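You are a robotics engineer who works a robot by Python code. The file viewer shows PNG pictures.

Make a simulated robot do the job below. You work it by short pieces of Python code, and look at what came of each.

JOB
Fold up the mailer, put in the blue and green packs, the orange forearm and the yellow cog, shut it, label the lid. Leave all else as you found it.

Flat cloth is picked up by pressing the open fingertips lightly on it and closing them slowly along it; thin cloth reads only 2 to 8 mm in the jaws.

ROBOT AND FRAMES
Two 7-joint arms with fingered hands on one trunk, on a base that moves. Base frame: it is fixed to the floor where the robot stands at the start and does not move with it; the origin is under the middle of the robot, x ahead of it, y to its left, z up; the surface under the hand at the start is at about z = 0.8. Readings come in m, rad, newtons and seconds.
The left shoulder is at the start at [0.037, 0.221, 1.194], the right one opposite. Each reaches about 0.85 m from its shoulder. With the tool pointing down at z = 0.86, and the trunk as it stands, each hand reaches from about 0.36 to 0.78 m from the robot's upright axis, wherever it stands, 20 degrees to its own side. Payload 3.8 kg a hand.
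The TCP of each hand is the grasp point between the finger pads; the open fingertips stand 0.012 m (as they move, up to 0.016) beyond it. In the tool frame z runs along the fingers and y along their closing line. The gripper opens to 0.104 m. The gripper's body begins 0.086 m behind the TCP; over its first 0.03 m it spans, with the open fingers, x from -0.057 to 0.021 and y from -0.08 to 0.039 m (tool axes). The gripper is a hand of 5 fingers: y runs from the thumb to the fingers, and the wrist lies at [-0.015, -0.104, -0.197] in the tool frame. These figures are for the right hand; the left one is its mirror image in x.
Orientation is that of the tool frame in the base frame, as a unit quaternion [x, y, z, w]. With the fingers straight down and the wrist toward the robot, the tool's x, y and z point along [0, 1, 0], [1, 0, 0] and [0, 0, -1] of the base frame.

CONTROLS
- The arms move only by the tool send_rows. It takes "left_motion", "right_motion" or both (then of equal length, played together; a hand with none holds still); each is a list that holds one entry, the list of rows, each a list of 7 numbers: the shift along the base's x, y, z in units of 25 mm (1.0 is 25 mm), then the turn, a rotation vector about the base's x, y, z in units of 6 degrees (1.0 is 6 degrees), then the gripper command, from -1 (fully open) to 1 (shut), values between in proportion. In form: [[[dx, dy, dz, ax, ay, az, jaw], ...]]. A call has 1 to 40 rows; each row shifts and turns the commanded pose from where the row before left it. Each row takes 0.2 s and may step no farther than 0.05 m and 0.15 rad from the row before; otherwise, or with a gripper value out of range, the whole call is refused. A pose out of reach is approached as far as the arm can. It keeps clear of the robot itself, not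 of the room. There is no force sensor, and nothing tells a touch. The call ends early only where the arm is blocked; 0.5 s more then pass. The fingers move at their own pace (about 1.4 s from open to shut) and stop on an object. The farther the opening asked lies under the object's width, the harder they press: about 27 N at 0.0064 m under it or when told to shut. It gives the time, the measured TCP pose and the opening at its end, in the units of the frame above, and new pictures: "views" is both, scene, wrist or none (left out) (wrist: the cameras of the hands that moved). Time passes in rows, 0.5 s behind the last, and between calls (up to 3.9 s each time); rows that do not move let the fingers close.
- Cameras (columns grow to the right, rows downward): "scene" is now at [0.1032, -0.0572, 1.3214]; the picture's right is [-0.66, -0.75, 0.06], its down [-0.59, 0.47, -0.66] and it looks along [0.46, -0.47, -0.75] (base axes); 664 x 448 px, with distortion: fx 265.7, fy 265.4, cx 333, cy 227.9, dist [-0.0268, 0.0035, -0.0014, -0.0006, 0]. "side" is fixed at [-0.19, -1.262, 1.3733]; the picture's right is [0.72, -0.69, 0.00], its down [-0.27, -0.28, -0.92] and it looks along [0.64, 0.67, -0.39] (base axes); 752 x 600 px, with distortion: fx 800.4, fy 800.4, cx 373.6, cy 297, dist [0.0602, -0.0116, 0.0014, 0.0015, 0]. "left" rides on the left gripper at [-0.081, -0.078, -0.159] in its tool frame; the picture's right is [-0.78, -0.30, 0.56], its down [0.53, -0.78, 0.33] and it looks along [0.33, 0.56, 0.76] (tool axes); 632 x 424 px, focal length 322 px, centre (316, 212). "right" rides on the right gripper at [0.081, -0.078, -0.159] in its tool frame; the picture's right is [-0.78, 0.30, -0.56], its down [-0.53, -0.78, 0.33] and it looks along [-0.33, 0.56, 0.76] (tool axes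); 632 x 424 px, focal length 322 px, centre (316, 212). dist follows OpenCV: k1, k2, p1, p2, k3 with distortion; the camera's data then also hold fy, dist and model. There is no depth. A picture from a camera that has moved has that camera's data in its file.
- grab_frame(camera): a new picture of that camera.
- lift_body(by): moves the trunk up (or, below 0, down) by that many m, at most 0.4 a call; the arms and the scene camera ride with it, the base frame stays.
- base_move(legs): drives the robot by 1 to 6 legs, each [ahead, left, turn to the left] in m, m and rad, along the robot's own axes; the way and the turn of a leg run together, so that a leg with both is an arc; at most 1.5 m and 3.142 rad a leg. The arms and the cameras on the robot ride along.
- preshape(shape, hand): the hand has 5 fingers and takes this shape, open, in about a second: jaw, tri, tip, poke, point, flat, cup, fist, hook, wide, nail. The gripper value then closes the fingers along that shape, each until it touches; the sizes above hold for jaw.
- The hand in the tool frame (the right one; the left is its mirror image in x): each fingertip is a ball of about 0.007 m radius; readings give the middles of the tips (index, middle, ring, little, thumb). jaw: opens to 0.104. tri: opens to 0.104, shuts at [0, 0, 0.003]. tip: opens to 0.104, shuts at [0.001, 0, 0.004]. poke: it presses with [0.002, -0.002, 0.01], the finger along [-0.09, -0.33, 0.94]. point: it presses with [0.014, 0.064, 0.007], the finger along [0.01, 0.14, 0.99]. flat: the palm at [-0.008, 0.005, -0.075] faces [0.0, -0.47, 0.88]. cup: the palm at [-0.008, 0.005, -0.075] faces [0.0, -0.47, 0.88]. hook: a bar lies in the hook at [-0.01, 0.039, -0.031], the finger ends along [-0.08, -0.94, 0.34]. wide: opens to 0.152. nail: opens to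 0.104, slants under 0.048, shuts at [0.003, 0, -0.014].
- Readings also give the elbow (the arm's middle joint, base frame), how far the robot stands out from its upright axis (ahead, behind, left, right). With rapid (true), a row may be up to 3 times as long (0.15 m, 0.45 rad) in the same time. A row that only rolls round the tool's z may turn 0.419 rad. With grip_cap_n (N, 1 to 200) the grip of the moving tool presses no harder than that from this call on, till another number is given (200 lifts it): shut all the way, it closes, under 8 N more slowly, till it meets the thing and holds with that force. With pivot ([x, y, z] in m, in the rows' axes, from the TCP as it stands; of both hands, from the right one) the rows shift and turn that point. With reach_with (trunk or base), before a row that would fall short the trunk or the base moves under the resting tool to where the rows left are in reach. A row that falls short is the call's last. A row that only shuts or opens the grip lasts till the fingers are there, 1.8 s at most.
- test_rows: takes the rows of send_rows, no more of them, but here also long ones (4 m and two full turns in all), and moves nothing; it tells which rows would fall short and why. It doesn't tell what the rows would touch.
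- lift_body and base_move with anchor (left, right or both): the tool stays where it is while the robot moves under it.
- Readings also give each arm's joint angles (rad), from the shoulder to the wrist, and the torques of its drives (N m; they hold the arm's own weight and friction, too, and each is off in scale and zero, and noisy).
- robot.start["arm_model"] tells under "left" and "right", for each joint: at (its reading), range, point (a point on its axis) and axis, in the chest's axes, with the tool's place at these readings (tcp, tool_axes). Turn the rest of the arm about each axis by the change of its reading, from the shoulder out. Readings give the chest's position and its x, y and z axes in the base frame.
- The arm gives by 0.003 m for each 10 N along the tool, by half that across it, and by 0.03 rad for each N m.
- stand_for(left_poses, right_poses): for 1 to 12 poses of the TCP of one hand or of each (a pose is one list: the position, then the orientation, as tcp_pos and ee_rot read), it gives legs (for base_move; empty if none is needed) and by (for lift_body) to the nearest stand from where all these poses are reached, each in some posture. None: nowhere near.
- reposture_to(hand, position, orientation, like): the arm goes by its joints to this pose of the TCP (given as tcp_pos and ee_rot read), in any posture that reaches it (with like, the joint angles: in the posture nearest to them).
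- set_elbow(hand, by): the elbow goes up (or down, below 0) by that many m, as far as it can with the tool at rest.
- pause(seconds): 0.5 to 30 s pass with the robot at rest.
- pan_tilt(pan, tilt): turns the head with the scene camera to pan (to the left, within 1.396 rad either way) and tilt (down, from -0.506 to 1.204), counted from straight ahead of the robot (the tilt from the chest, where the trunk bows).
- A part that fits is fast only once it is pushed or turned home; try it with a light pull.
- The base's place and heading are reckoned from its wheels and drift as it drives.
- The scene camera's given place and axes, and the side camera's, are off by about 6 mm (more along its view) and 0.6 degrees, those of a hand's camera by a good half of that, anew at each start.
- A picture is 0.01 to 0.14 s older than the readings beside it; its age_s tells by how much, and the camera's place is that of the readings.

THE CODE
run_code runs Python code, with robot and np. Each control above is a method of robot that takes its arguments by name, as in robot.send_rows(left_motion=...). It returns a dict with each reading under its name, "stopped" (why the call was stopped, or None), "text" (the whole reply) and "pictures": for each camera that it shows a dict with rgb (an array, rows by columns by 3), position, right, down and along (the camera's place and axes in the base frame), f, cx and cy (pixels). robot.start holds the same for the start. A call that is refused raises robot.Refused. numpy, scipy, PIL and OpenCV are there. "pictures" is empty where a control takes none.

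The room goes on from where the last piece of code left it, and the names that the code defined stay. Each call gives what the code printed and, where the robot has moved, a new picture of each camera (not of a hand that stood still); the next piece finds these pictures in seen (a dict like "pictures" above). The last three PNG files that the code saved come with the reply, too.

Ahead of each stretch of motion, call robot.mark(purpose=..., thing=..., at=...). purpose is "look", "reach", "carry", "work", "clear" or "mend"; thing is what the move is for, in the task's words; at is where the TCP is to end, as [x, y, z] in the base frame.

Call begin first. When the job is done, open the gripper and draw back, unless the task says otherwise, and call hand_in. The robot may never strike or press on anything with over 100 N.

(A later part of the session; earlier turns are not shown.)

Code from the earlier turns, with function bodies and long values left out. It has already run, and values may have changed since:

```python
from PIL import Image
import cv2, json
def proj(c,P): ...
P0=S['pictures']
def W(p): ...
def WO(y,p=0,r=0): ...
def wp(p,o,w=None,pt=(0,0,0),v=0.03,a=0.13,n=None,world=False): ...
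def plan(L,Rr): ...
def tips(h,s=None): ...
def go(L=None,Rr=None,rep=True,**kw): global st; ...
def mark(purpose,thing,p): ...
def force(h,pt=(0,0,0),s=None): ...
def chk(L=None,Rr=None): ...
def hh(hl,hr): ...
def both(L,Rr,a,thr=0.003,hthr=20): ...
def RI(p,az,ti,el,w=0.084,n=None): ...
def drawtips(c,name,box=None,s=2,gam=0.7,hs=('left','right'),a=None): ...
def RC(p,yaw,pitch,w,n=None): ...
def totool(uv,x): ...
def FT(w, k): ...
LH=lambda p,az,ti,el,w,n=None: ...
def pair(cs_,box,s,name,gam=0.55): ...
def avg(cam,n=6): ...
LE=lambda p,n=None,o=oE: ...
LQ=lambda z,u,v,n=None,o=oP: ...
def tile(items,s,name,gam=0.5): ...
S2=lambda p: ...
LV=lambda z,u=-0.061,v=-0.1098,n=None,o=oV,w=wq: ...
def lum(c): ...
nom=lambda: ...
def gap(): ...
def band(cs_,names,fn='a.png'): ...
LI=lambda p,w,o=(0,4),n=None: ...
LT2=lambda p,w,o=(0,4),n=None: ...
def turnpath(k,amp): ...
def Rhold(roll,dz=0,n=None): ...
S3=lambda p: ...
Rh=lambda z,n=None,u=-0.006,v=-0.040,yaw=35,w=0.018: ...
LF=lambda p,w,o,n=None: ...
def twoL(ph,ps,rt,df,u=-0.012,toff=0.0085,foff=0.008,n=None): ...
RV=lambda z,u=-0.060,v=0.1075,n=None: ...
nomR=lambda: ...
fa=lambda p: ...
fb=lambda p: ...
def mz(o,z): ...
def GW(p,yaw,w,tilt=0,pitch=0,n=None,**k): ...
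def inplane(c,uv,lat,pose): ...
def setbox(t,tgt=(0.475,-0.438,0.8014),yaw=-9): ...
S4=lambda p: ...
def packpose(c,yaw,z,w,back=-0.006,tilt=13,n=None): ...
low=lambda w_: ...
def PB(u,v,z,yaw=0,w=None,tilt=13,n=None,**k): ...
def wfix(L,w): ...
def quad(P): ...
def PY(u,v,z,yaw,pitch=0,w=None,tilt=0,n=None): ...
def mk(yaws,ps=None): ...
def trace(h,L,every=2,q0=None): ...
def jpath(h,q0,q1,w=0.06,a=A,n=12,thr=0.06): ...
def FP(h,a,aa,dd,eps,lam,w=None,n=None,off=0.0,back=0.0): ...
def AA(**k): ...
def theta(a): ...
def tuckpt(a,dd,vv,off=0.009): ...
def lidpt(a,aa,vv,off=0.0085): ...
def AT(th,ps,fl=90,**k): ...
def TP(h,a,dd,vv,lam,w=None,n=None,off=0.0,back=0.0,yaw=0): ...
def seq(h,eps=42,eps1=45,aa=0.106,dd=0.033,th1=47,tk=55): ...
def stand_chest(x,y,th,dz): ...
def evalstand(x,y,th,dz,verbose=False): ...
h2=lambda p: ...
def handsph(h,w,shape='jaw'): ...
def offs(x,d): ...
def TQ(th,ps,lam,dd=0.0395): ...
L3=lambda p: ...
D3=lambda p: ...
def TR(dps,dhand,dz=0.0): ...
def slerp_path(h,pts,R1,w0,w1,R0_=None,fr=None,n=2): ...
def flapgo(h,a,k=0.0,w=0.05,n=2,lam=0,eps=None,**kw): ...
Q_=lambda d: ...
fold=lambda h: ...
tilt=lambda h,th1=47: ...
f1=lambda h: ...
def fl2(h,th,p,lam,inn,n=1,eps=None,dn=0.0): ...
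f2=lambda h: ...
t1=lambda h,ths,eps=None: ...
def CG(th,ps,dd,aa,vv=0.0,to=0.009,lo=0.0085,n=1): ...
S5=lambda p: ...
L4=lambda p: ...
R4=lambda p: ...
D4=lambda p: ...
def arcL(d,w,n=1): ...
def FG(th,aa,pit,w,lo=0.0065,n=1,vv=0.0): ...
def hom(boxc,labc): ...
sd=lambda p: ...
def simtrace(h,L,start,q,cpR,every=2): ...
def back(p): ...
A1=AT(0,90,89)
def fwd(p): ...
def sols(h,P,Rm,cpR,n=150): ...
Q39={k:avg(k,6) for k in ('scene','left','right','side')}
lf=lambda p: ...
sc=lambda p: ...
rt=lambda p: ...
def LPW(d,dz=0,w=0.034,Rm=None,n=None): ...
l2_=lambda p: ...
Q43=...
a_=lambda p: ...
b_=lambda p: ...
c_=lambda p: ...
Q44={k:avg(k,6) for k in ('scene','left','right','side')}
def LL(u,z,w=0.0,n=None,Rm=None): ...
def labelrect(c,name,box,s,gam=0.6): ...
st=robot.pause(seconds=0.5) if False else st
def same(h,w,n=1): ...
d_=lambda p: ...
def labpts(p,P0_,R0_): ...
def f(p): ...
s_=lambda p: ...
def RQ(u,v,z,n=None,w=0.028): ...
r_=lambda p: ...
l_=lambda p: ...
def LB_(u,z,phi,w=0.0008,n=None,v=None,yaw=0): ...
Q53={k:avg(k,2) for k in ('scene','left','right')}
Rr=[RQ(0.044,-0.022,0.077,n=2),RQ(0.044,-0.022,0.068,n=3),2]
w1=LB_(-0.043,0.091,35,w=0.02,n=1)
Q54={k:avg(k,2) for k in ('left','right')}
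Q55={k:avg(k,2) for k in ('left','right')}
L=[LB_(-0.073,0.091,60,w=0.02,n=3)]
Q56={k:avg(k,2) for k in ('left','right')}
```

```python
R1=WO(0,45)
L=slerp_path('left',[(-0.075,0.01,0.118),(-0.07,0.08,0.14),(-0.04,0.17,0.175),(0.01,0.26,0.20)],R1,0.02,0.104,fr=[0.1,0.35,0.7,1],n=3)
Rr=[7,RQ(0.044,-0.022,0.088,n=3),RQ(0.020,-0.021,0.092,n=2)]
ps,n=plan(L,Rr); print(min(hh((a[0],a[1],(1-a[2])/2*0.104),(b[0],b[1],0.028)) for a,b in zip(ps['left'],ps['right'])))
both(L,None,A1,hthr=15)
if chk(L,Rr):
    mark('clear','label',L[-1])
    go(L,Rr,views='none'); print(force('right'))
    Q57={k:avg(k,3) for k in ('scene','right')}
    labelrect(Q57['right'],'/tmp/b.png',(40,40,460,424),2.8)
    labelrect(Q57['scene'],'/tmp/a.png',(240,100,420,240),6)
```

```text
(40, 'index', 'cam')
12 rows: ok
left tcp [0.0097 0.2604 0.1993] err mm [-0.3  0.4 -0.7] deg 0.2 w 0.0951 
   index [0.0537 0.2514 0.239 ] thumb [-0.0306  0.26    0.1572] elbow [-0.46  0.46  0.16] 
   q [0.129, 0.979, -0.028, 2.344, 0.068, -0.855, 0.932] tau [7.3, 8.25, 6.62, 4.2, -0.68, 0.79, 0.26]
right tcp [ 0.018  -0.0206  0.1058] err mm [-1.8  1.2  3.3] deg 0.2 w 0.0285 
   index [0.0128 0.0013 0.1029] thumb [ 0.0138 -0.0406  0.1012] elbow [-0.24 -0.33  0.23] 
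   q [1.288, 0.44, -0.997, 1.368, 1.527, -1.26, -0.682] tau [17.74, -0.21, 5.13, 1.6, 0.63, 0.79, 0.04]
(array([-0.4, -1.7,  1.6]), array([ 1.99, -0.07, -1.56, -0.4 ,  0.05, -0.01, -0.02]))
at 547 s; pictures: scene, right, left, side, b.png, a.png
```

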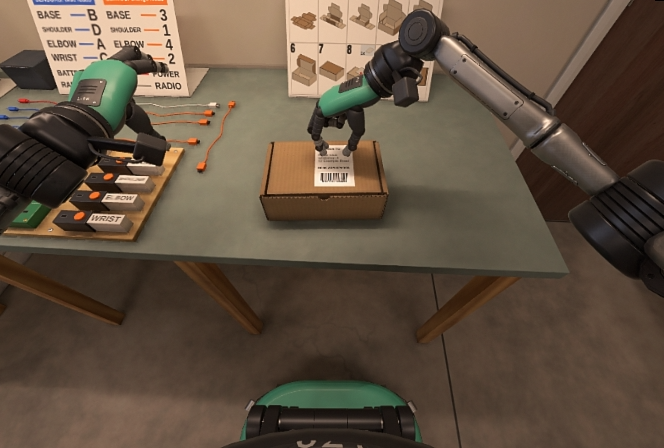

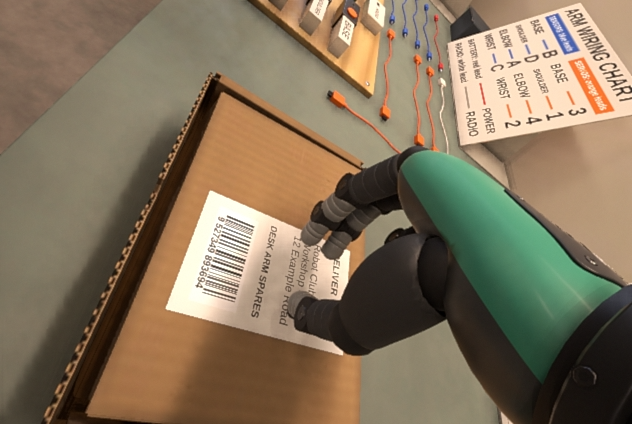

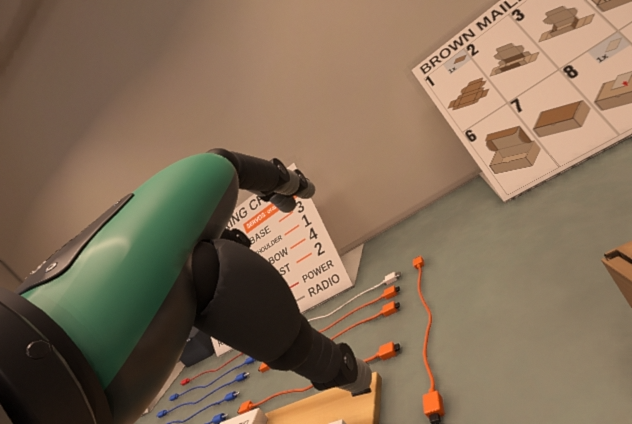

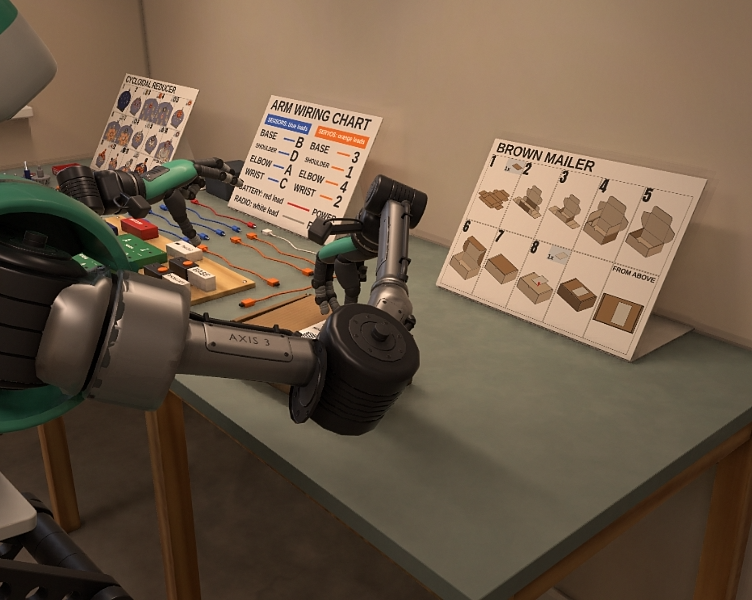

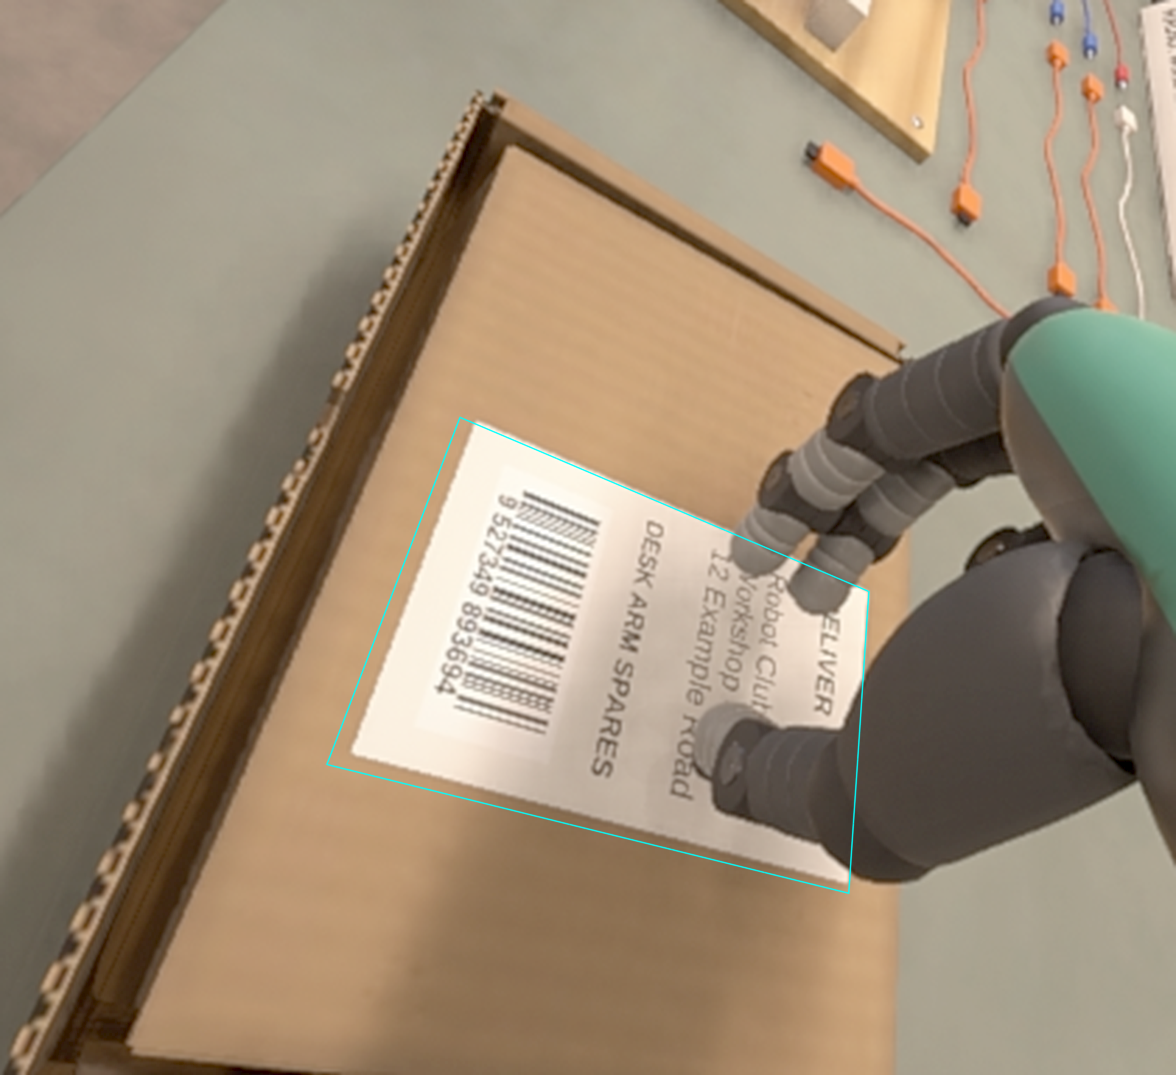

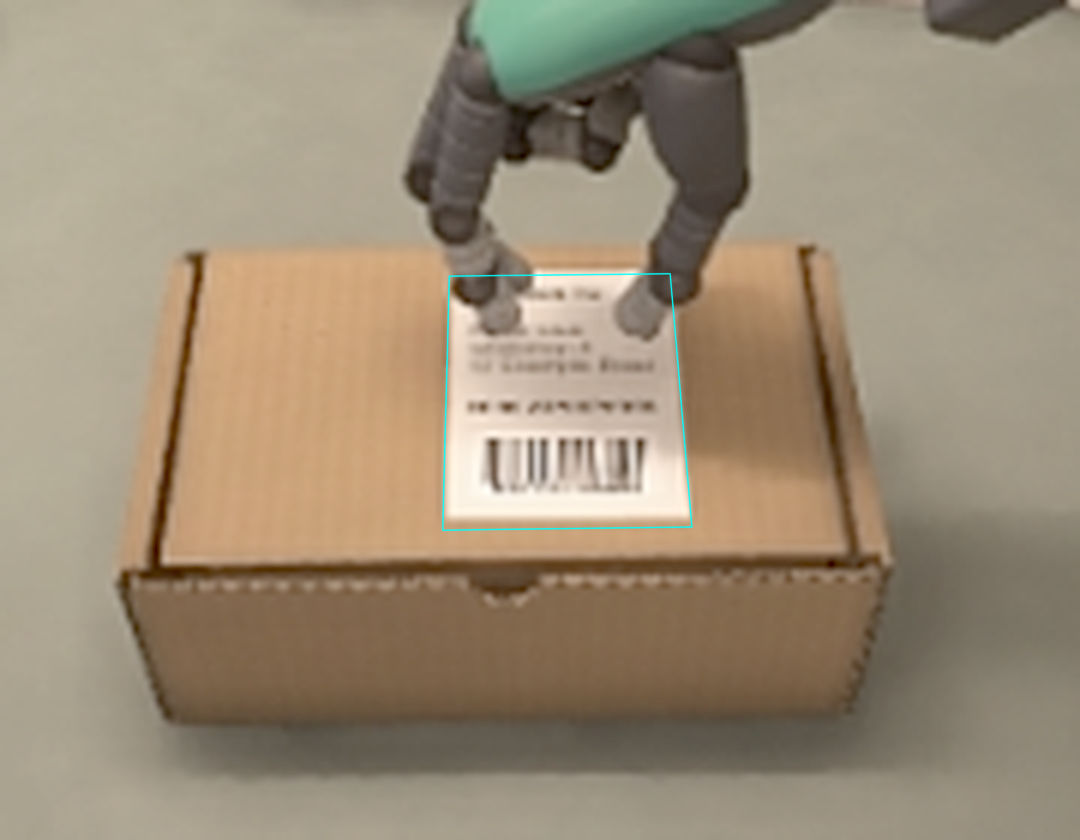

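```python
Rr=[RQ(0.0055,-0.021,0.081,n=2),RQ(0.0055,-0.021,0.068,n=3),2]
mark('work','label',Rr[1])
go(None,Rr,views='none'); print(force('right'),tips('right')[[0,1,4]])
Q58={k:avg(k,2) for k in ('scene','right')}
labelrect(Q58['scene'],'/tmp/a.png',(240,100,420,240),6)
```

```text
right tcp [ 0.0052 -0.0208  0.0869] err mm [-0.1  1.   8.4] deg 0.5 w 0.0284 
   index [0.     0.0011 0.0839] thumb [ 0.0009 -0.0407  0.0835] elbow [-0.25 -0.34  0.21] 
   q [1.239, 0.468, -1.005, 1.431, 1.503, -1.229, -0.663] tau [11.02, 0.37, 1.79, 0.17, -0.55, 0.12, -0.08]
(array([-1.8, -2.6, 13. ]), array([ 1.05, -0.54, -0.64,  0.26, -0.12, -0.06,  0.  ])) [[ 0.      0.0011  0.0839]
 [ 0.018  -0.0013  0.0841]
 [ 0.0009 -0.0407  0.0835]]
at 550 s; pictures: scene, right, side, a.png
```

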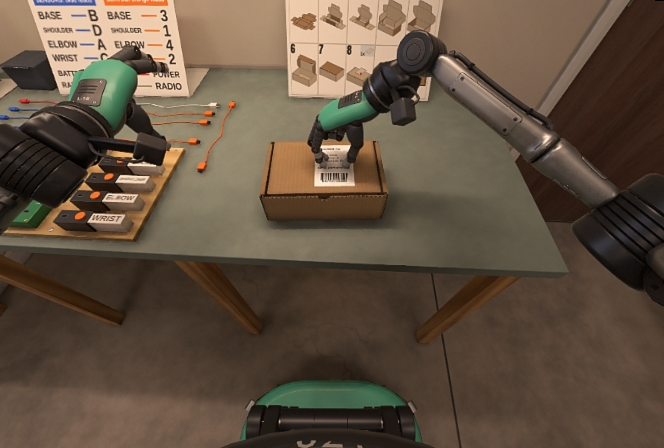

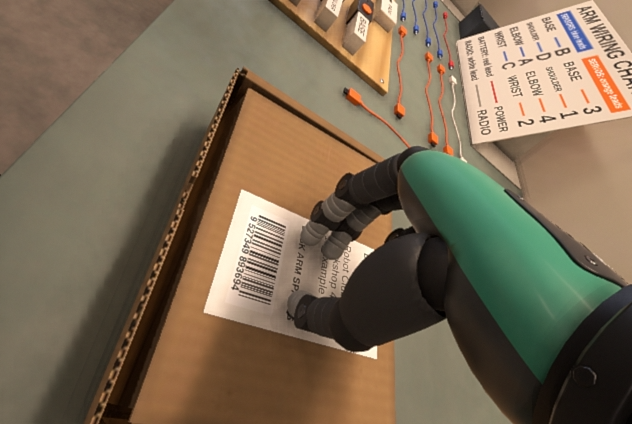

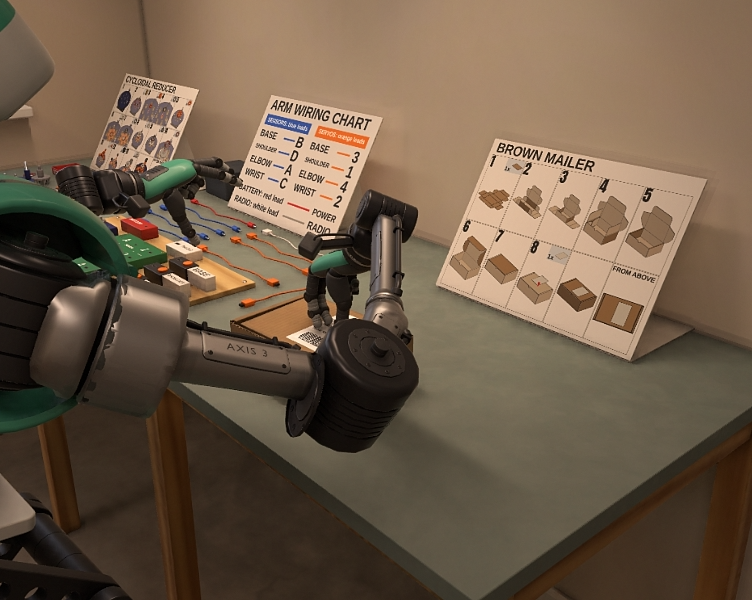

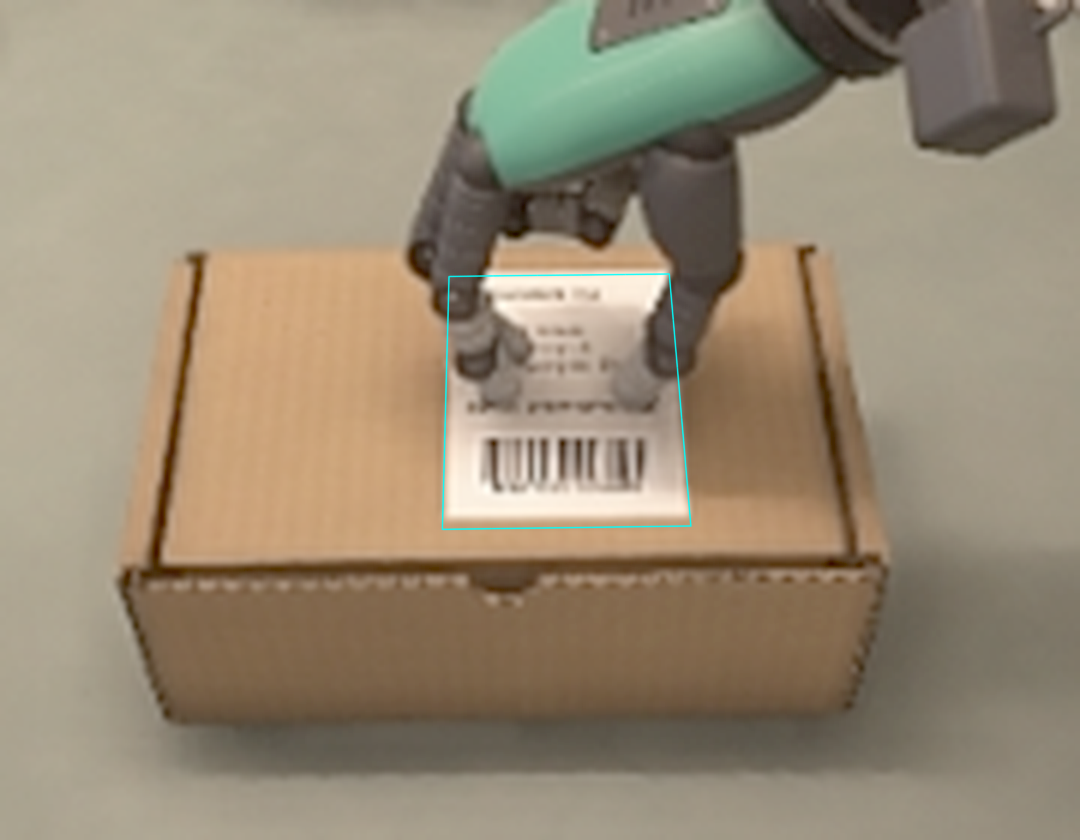

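```python
Rr=[RQ(0.0055,-0.021,0.083,n=2),RQ(-0.014,-0.021,0.089,n=1),RQ(-0.033,-0.021,0.081,n=2),RQ(-0.033,-0.021,0.0672,n=3),2]
mark('work','label',Rr[3])
go(None,Rr,views='none'); print(force('right'),tips('right')[[0,1,4]])
Q59={k:avg(k,2) for k in ('scene','right')}
labelrect(Q59['scene'],'/tmp/a.png',(240,100,420,240),6)
```

```text
right tcp [-0.0343 -0.0222  0.086 ] err mm [-1.1 -0.5  8.3] deg 0.5 w 0.0287 
   index [-0.0395 -0.0003  0.083 ] thumb [-0.0376 -0.0432  0.0816] elbow [-0.27 -0.37  0.21] 
   q [1.189, 0.562, -1.014, 1.628, 1.482, -1.203, -0.56] tau [10.28, 0.58, 1.87, 0.06, -0.34, 0.02, -0.03]
(array([-1. , -2.9, 12.8]), array([ 1.  , -0.63, -0.51, -0.01, -0.08, -0.07,  0.02])) [[-0.0395 -0.0003  0.083 ]
 [-0.0215 -0.0027  0.0832]
 [-0.0376 -0.0432  0.0816]]
at 553 s; pictures: scene, right, side, a.png
```

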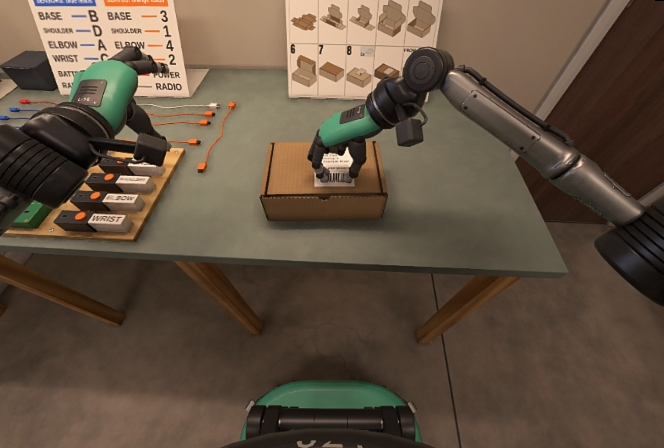

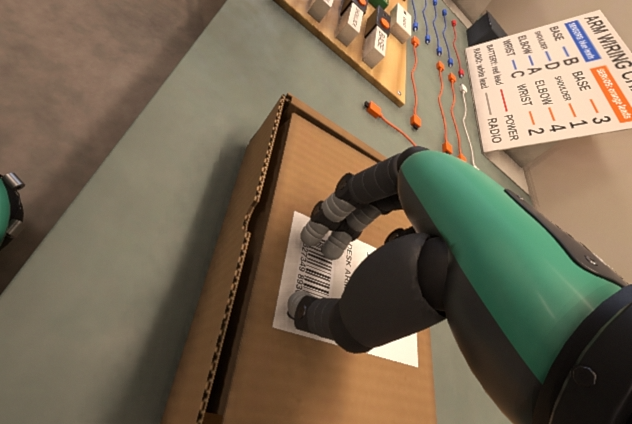

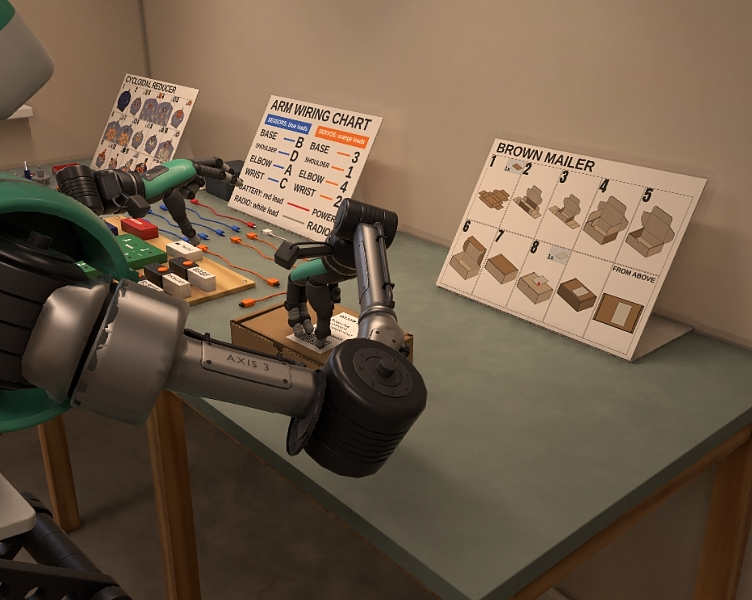

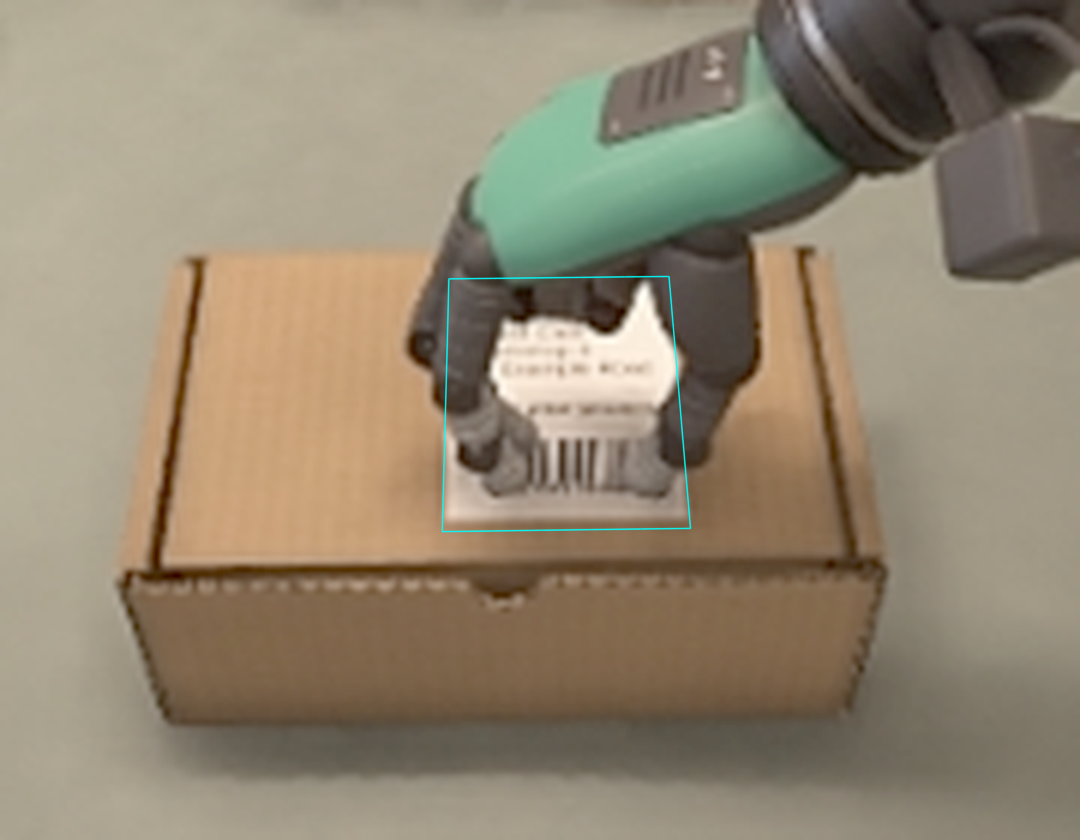

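```python
mark('work','label',RQ(-0.039,-0.021,0.0725))
go(None,[RQ(-0.033,-0.021,0.0725,n=2)],views='none'); print(force('right'))
Q60={k:avg(k,3) for k in ('scene','right')}; s60=st
go(None,[RQ(-0.040,-0.021,0.0723,n=3)],views='none'); print(force('right'),tips('right')[[0,1,4]])
Q61={k:avg(k,3) for k in ('scene','right')}
def topview(c,z=0.0765,s=4000,ext=(-0.095,0.095,-0.13,0.13)):
    us=np.arange(ext[1],ext[0],-1/s); vs=np.arange(ext[3],ext[2],-1/s); U,V=np.meshgrid(us,vs,indexing='ij')
    Pw=W(np.stack([U,V,z+0.03*U],-1).reshape(-1,3)); uv=proj(c,Pw).reshape(U.shape+(2,)).astype(np.float32)
    return cv2.remap(c['rgb'],uv[...,0],uv[...,1],cv2.INTER_CUBIC)
a,b=topview(Q60['right']),topview(Q61['right'])
Image.fromarray(np.vstack([a,b])).save('/tmp/a.png')
pair([Q60['scene'],Q61['scene']],(250,130,400,230),5,'/tmp/b.png',0.7)
```

```text
right tcp [-0.0345 -0.0216  0.0861] err mm [-1.3  0.1  3.1] deg 0.3 w 0.0292 
   index [-0.0397  0.0003  0.0831] thumb [-0.0381 -0.0448  0.0818] elbow [-0.27 -0.36  0.21] 
   q [1.19, 0.56, -1.014, 1.628, 1.482, -1.206, -0.559] tau [14.01, 0.87, 4.51, 1.36, 0.42, 0.89, 0.0]
(array([-0.9, -3. ,  4.9]), array([ 1.13,  0.62, -0.99, -0.11,  0.09,  0.06, -0.03]))
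right tcp [-0.039  -0.0205  0.0862] err mm [1.2 1.2 3.4] deg 0.4 w 0.027 
   index [-0.0442  0.0013  0.0832] thumb [-0.0414 -0.0411  0.0815] elbow [-0.27 -0.37  0.21] 
   q [1.18, 0.574, -1.012, 1.66, 1.477, -1.201, -0.545] tau [13.08, 1.02, 4.14, 1.7, 0.55, 0.42, 0.1]
(array([ 1.1, -1.9,  5.1]), array([ 0.96,  0.46, -0.82,  0.03,  0.03,  0.04,  0.02])) [[-0.0442  0.0013  0.0832]
 [-0.0262 -0.001   0.0834]
 [-0.0414 -0.0411  0.0815]]
at 558 s; pictures: scene, right, side, a.png, b.png
```

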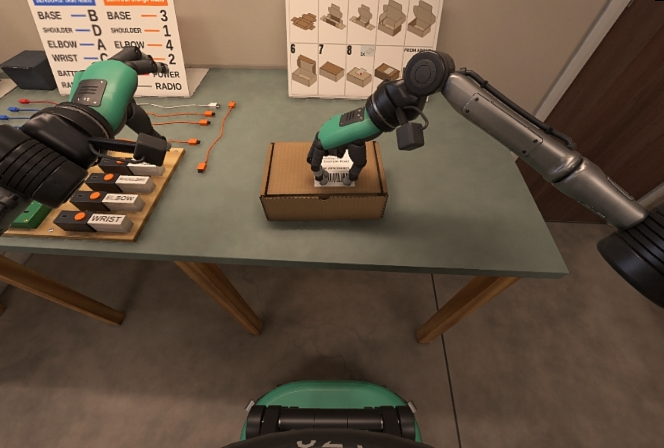

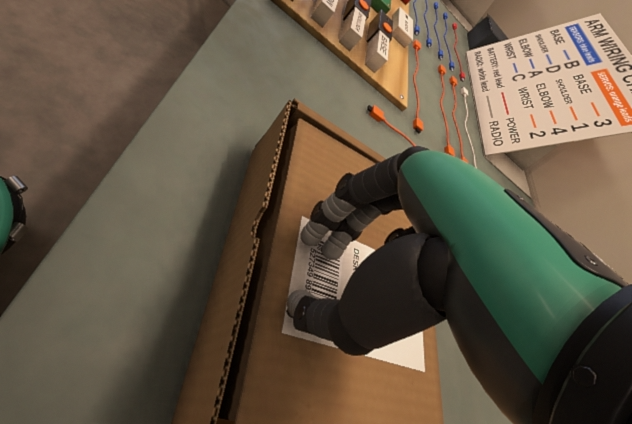

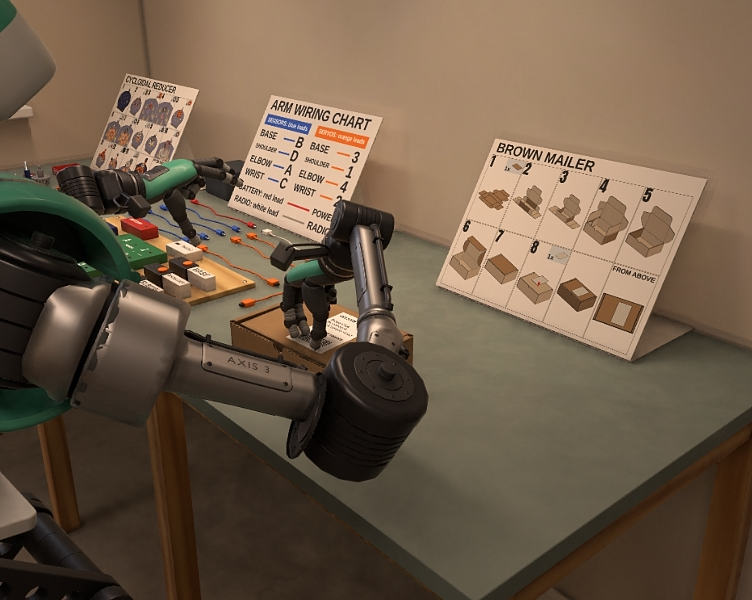

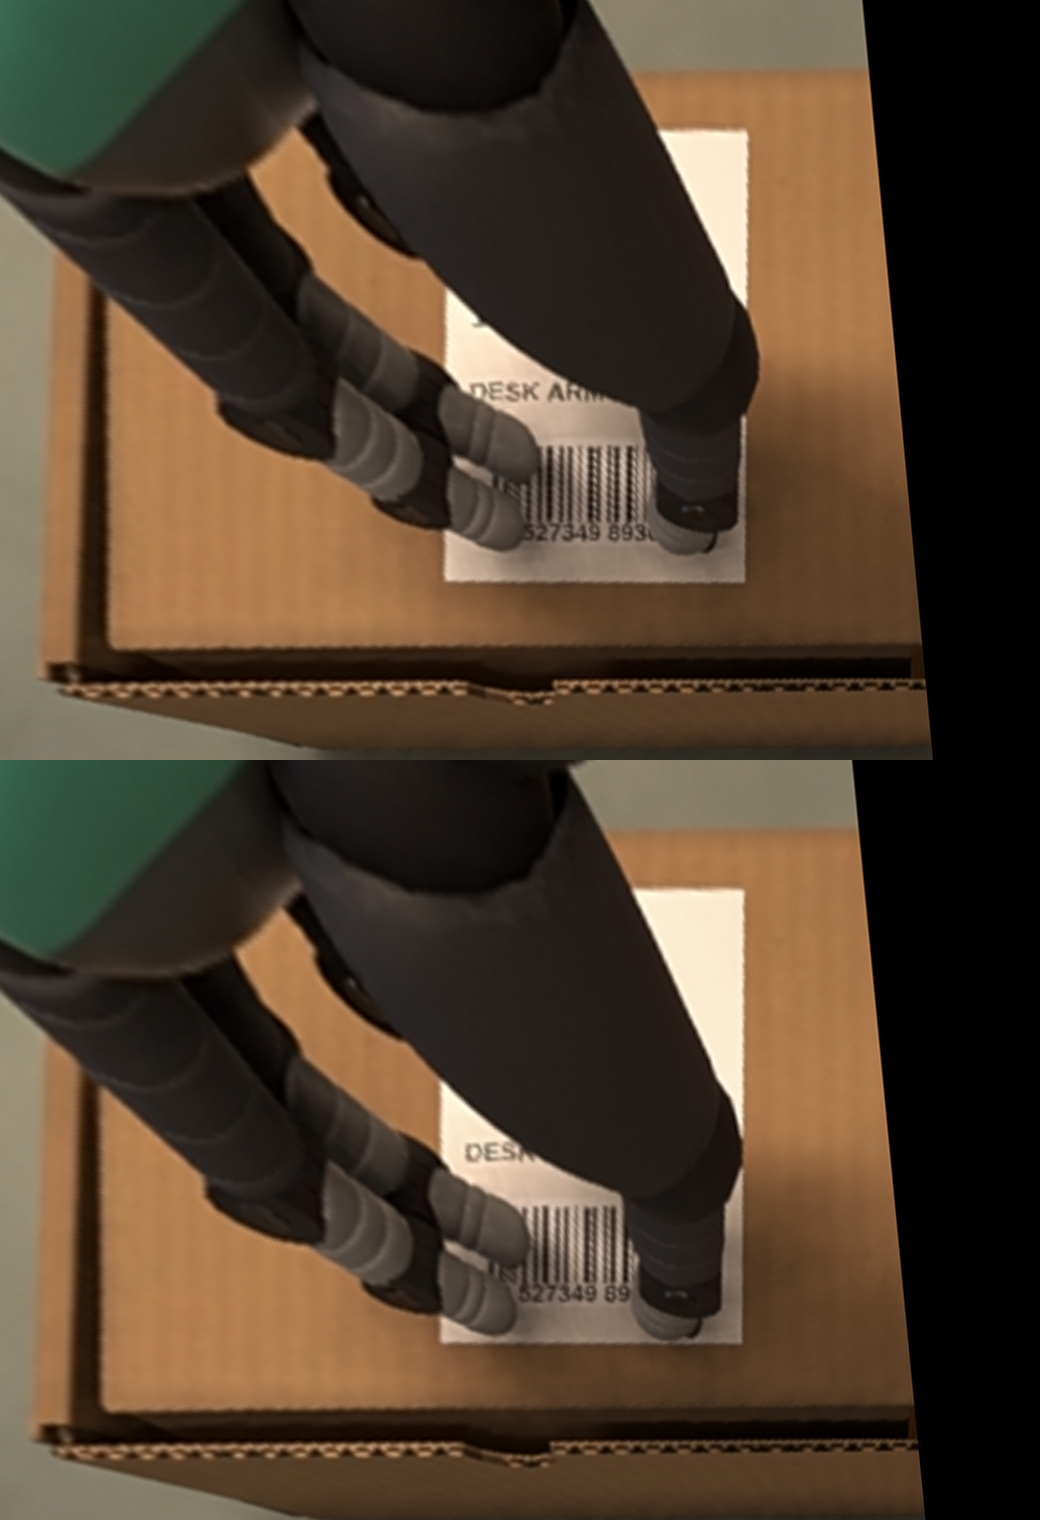

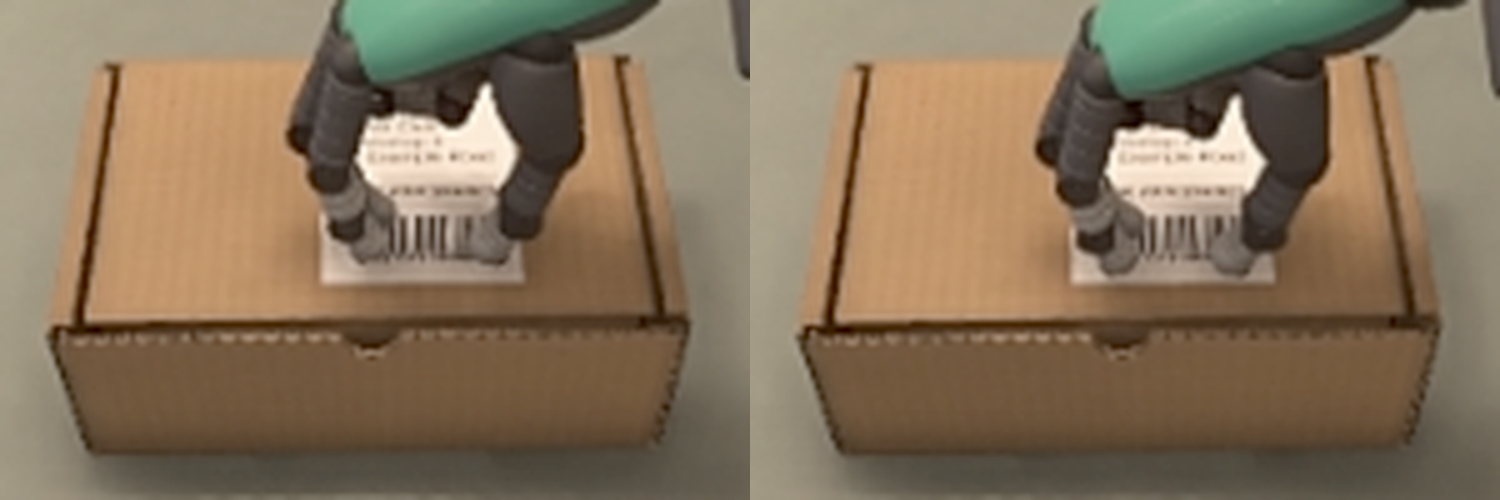

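```python
Rr=[RQ(-0.040,-0.021,0.092,n=2),wp((-0.04,-0.07,0.145),WO(76,7),0.05,n=3),wp((-0.045,-0.16,0.185),WO(66,12),0.09,n=3),wp((-0.05,-0.25,0.20),WO(55,15),0.104,n=3),1]
both(None,Rr[1:],A1) if False else None
trace('right',Rr,3)
if chk(None,Rr):
    mark('clear','label',Rr[-2])
    go(None,Rr,views='none')
    Q62={k:avg(k,6) for k in ('scene','right','side','left')}
    tile([(Q62['scene'],(240,120,420,240))],7,'/tmp/a.png',0.7)
    tile([(Q62['side'],(210,270,440,440))],5.5,'/tmp/b.png',0.6)
    Image.fromarray(topview(Q62['right'])).save('/tmp/c.png')
```

```text
0 [ 1.19  0.57 -1.    1.66  1.49 -1.21 -0.54] 0.0001 elbow [ 0.22 -0.83  1.01]
3 [ 1.2   0.67 -0.93  1.73  1.55 -1.24 -0.51] 0.0 elbow [ 0.21 -0.85  1.02]
6 [ 1.14  0.91 -0.78  1.85  1.67 -1.2  -0.49] 0.0 elbow [ 0.16 -0.9   1.04]
9 [ 1.    1.19 -0.62  1.91  1.82 -1.09 -0.51] 0.0 elbow [ 0.09 -0.95  1.06]
end [ 0.94  1.29 -0.58  1.91  1.89 -1.04 -0.54] 0.0
12 rows: ok
right tcp [-0.0493 -0.2497  0.2022] err mm [0.7 0.3 2.2] deg 0.2 w 0.0974 
   index [-0.0252 -0.2022  0.2123] thumb [-0.0811 -0.2957  0.1846] elbow [-0.42 -0.5   0.28] 
   q [0.962, 1.299, -0.595, 1.915, 1.901, -1.035, -0.541] tau [11.23, 6.69, 5.56, -0.34, 0.43, 0.92, 0.11]
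at 567 s; pictures: scene, right, side, a.png, b.png, c.png
```

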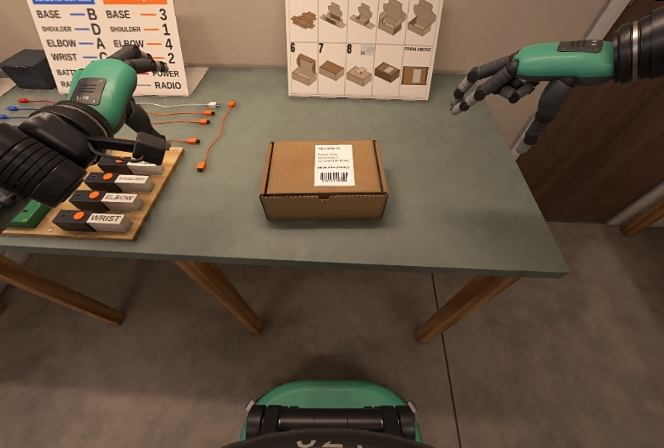

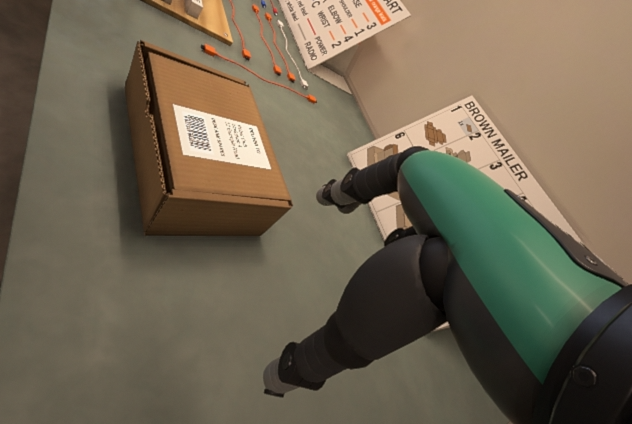

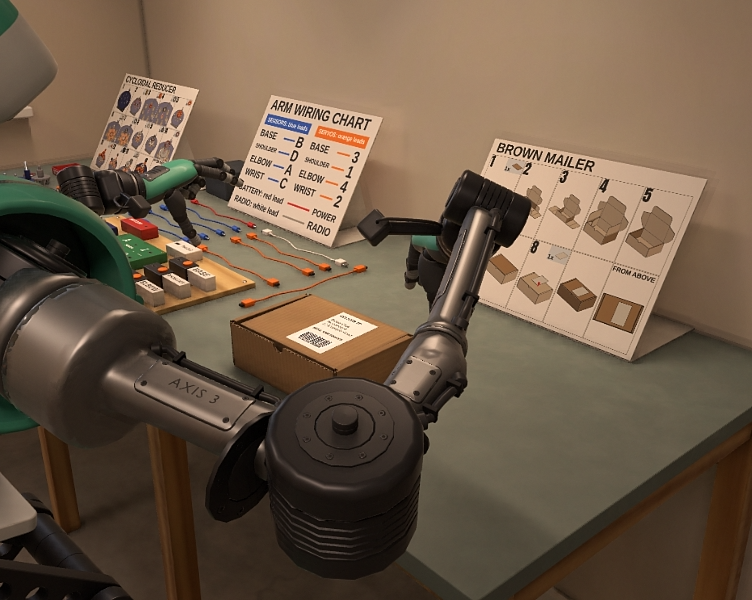

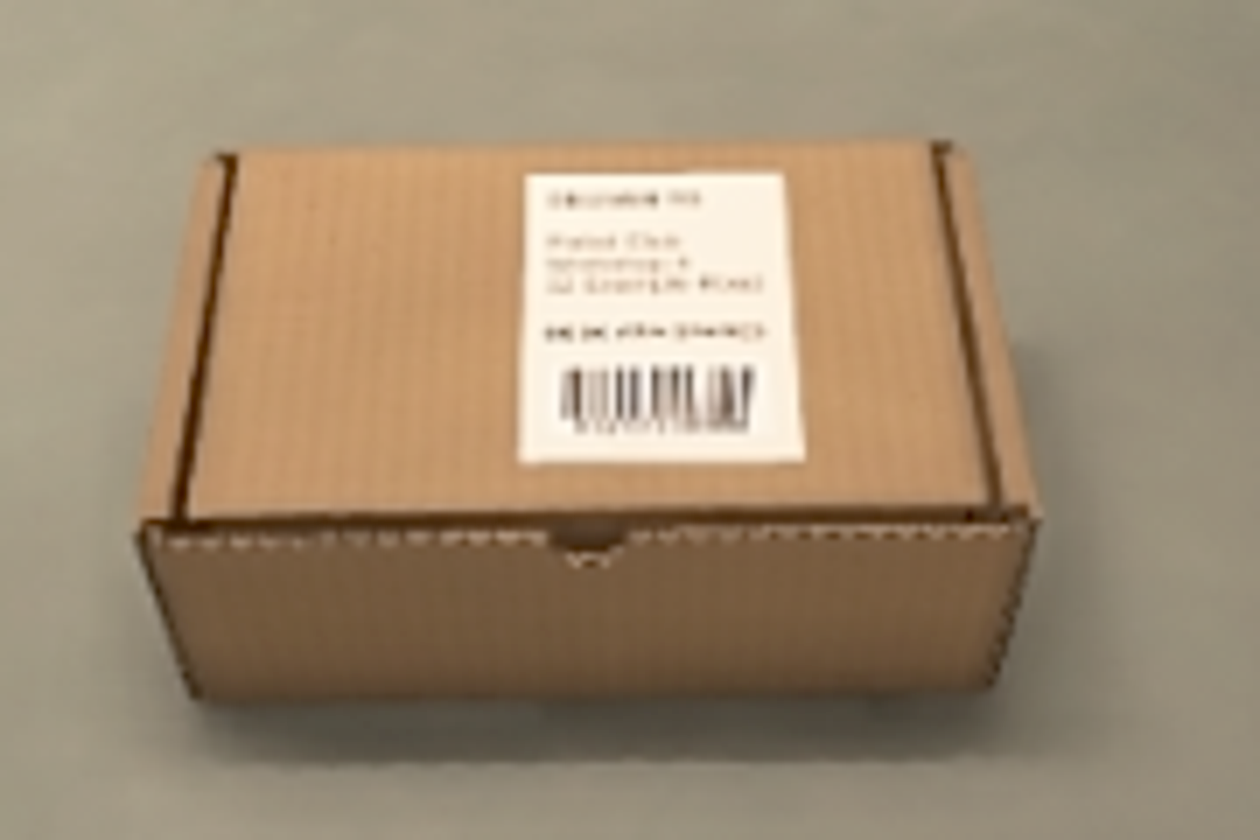

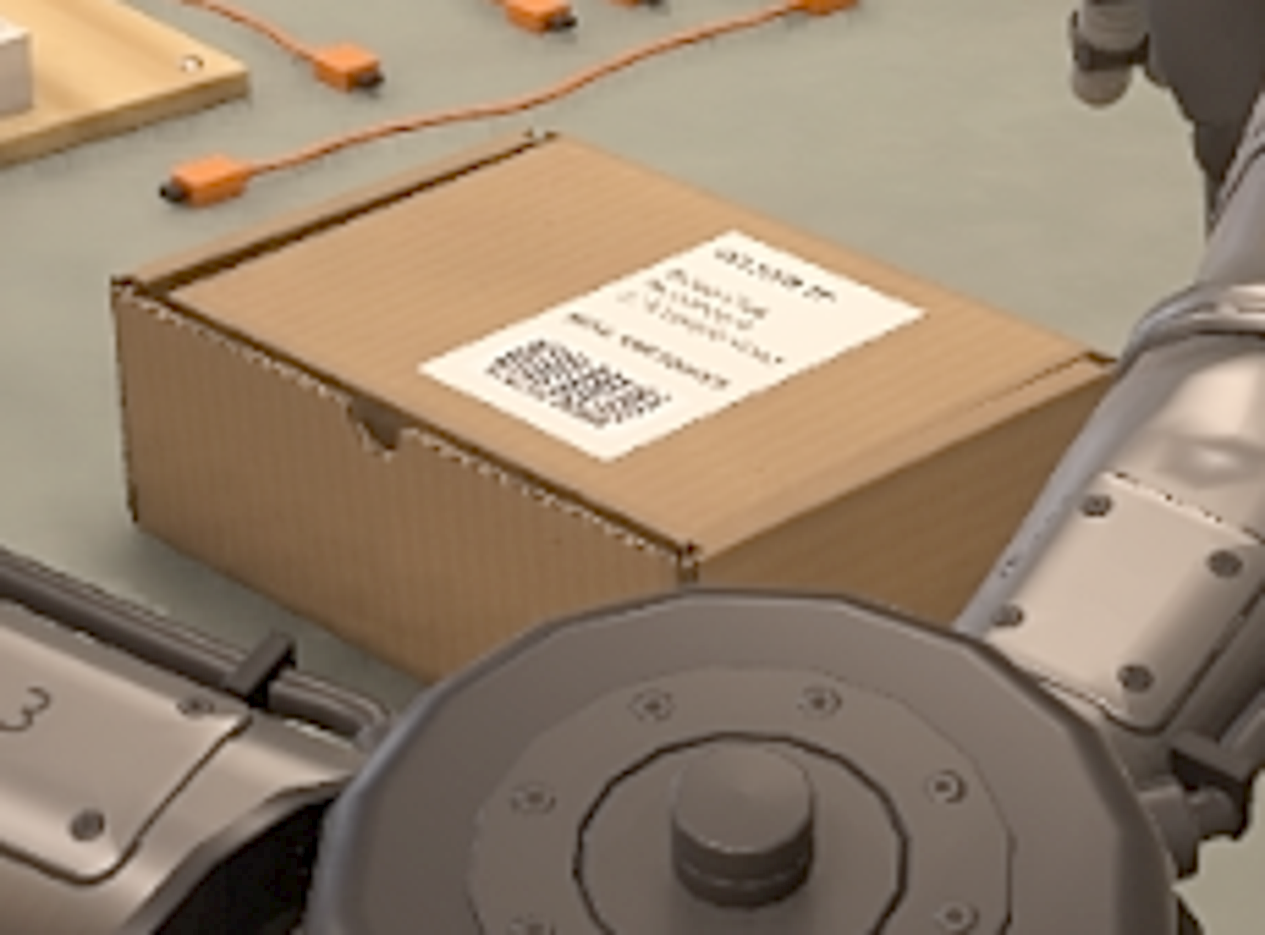

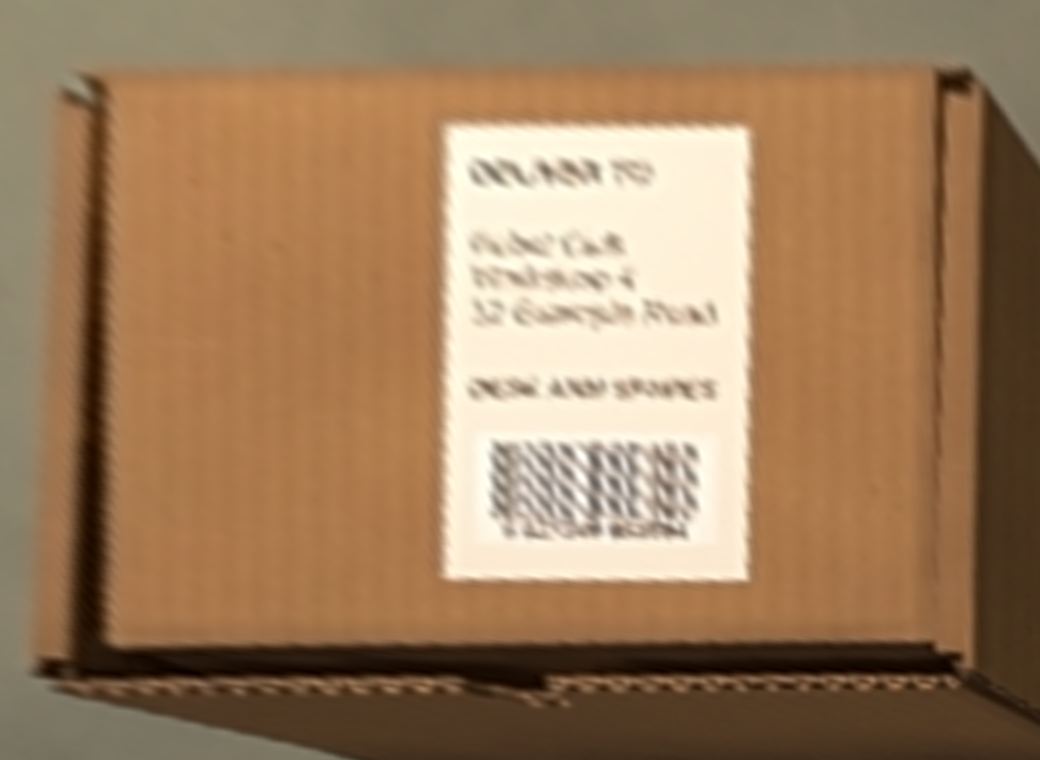

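```python
a=P0['side']['rgb']; b=Q62['side']['rgb']; c=Q39['side']['rgb']
Image.fromarray(np.vstack([a[50:400],b[50:400]])).resize((1316,1225),Image.LANCZOS).save('/tmp/a.png')
g=lambda x:cv2.cvtColor(x,cv2.COLOR_RGB2GRAY).astype(np.float32)
for nm_,box,ref in (('mailer card',(560,160,700,350),b),('wiring chart',(275,100,380,240),b),('reducer card',(115,72,200,150),b),('cables',(270,225,370,290),b),('board',(95,270,250,325),Q39['side']['rgb']),('dispenser',(198,158,240,200),Q44['side']['rgb'])):
    x0_,y0_,x1_,y1_=box; print(nm_,np.round(cv2.phaseCorrelate(g(a)[y0_:y1_,x0_:x1_].copy(),g(ref)[y0_:y1_,x0_:x1_].copy())[0],2))
tile([(Q39['scene'],(0,0,664,380)),(Q43['scene'],(0,0,664,380))],1.2,'/tmp/b.png',0.8)
print(st['left_grip_width'],st['right_grip_width'])
```

```text
mailer card [ 2.98 -1.24]
wiring chart [0. 0.]
reducer card [0.09 0.14]
cables [ 0.05 -0.03]
board [-0.02  0.05]
dispenser [0.73 0.65]
0.0951 0.0974
at 567 s; pictures: a.png, b.png
```

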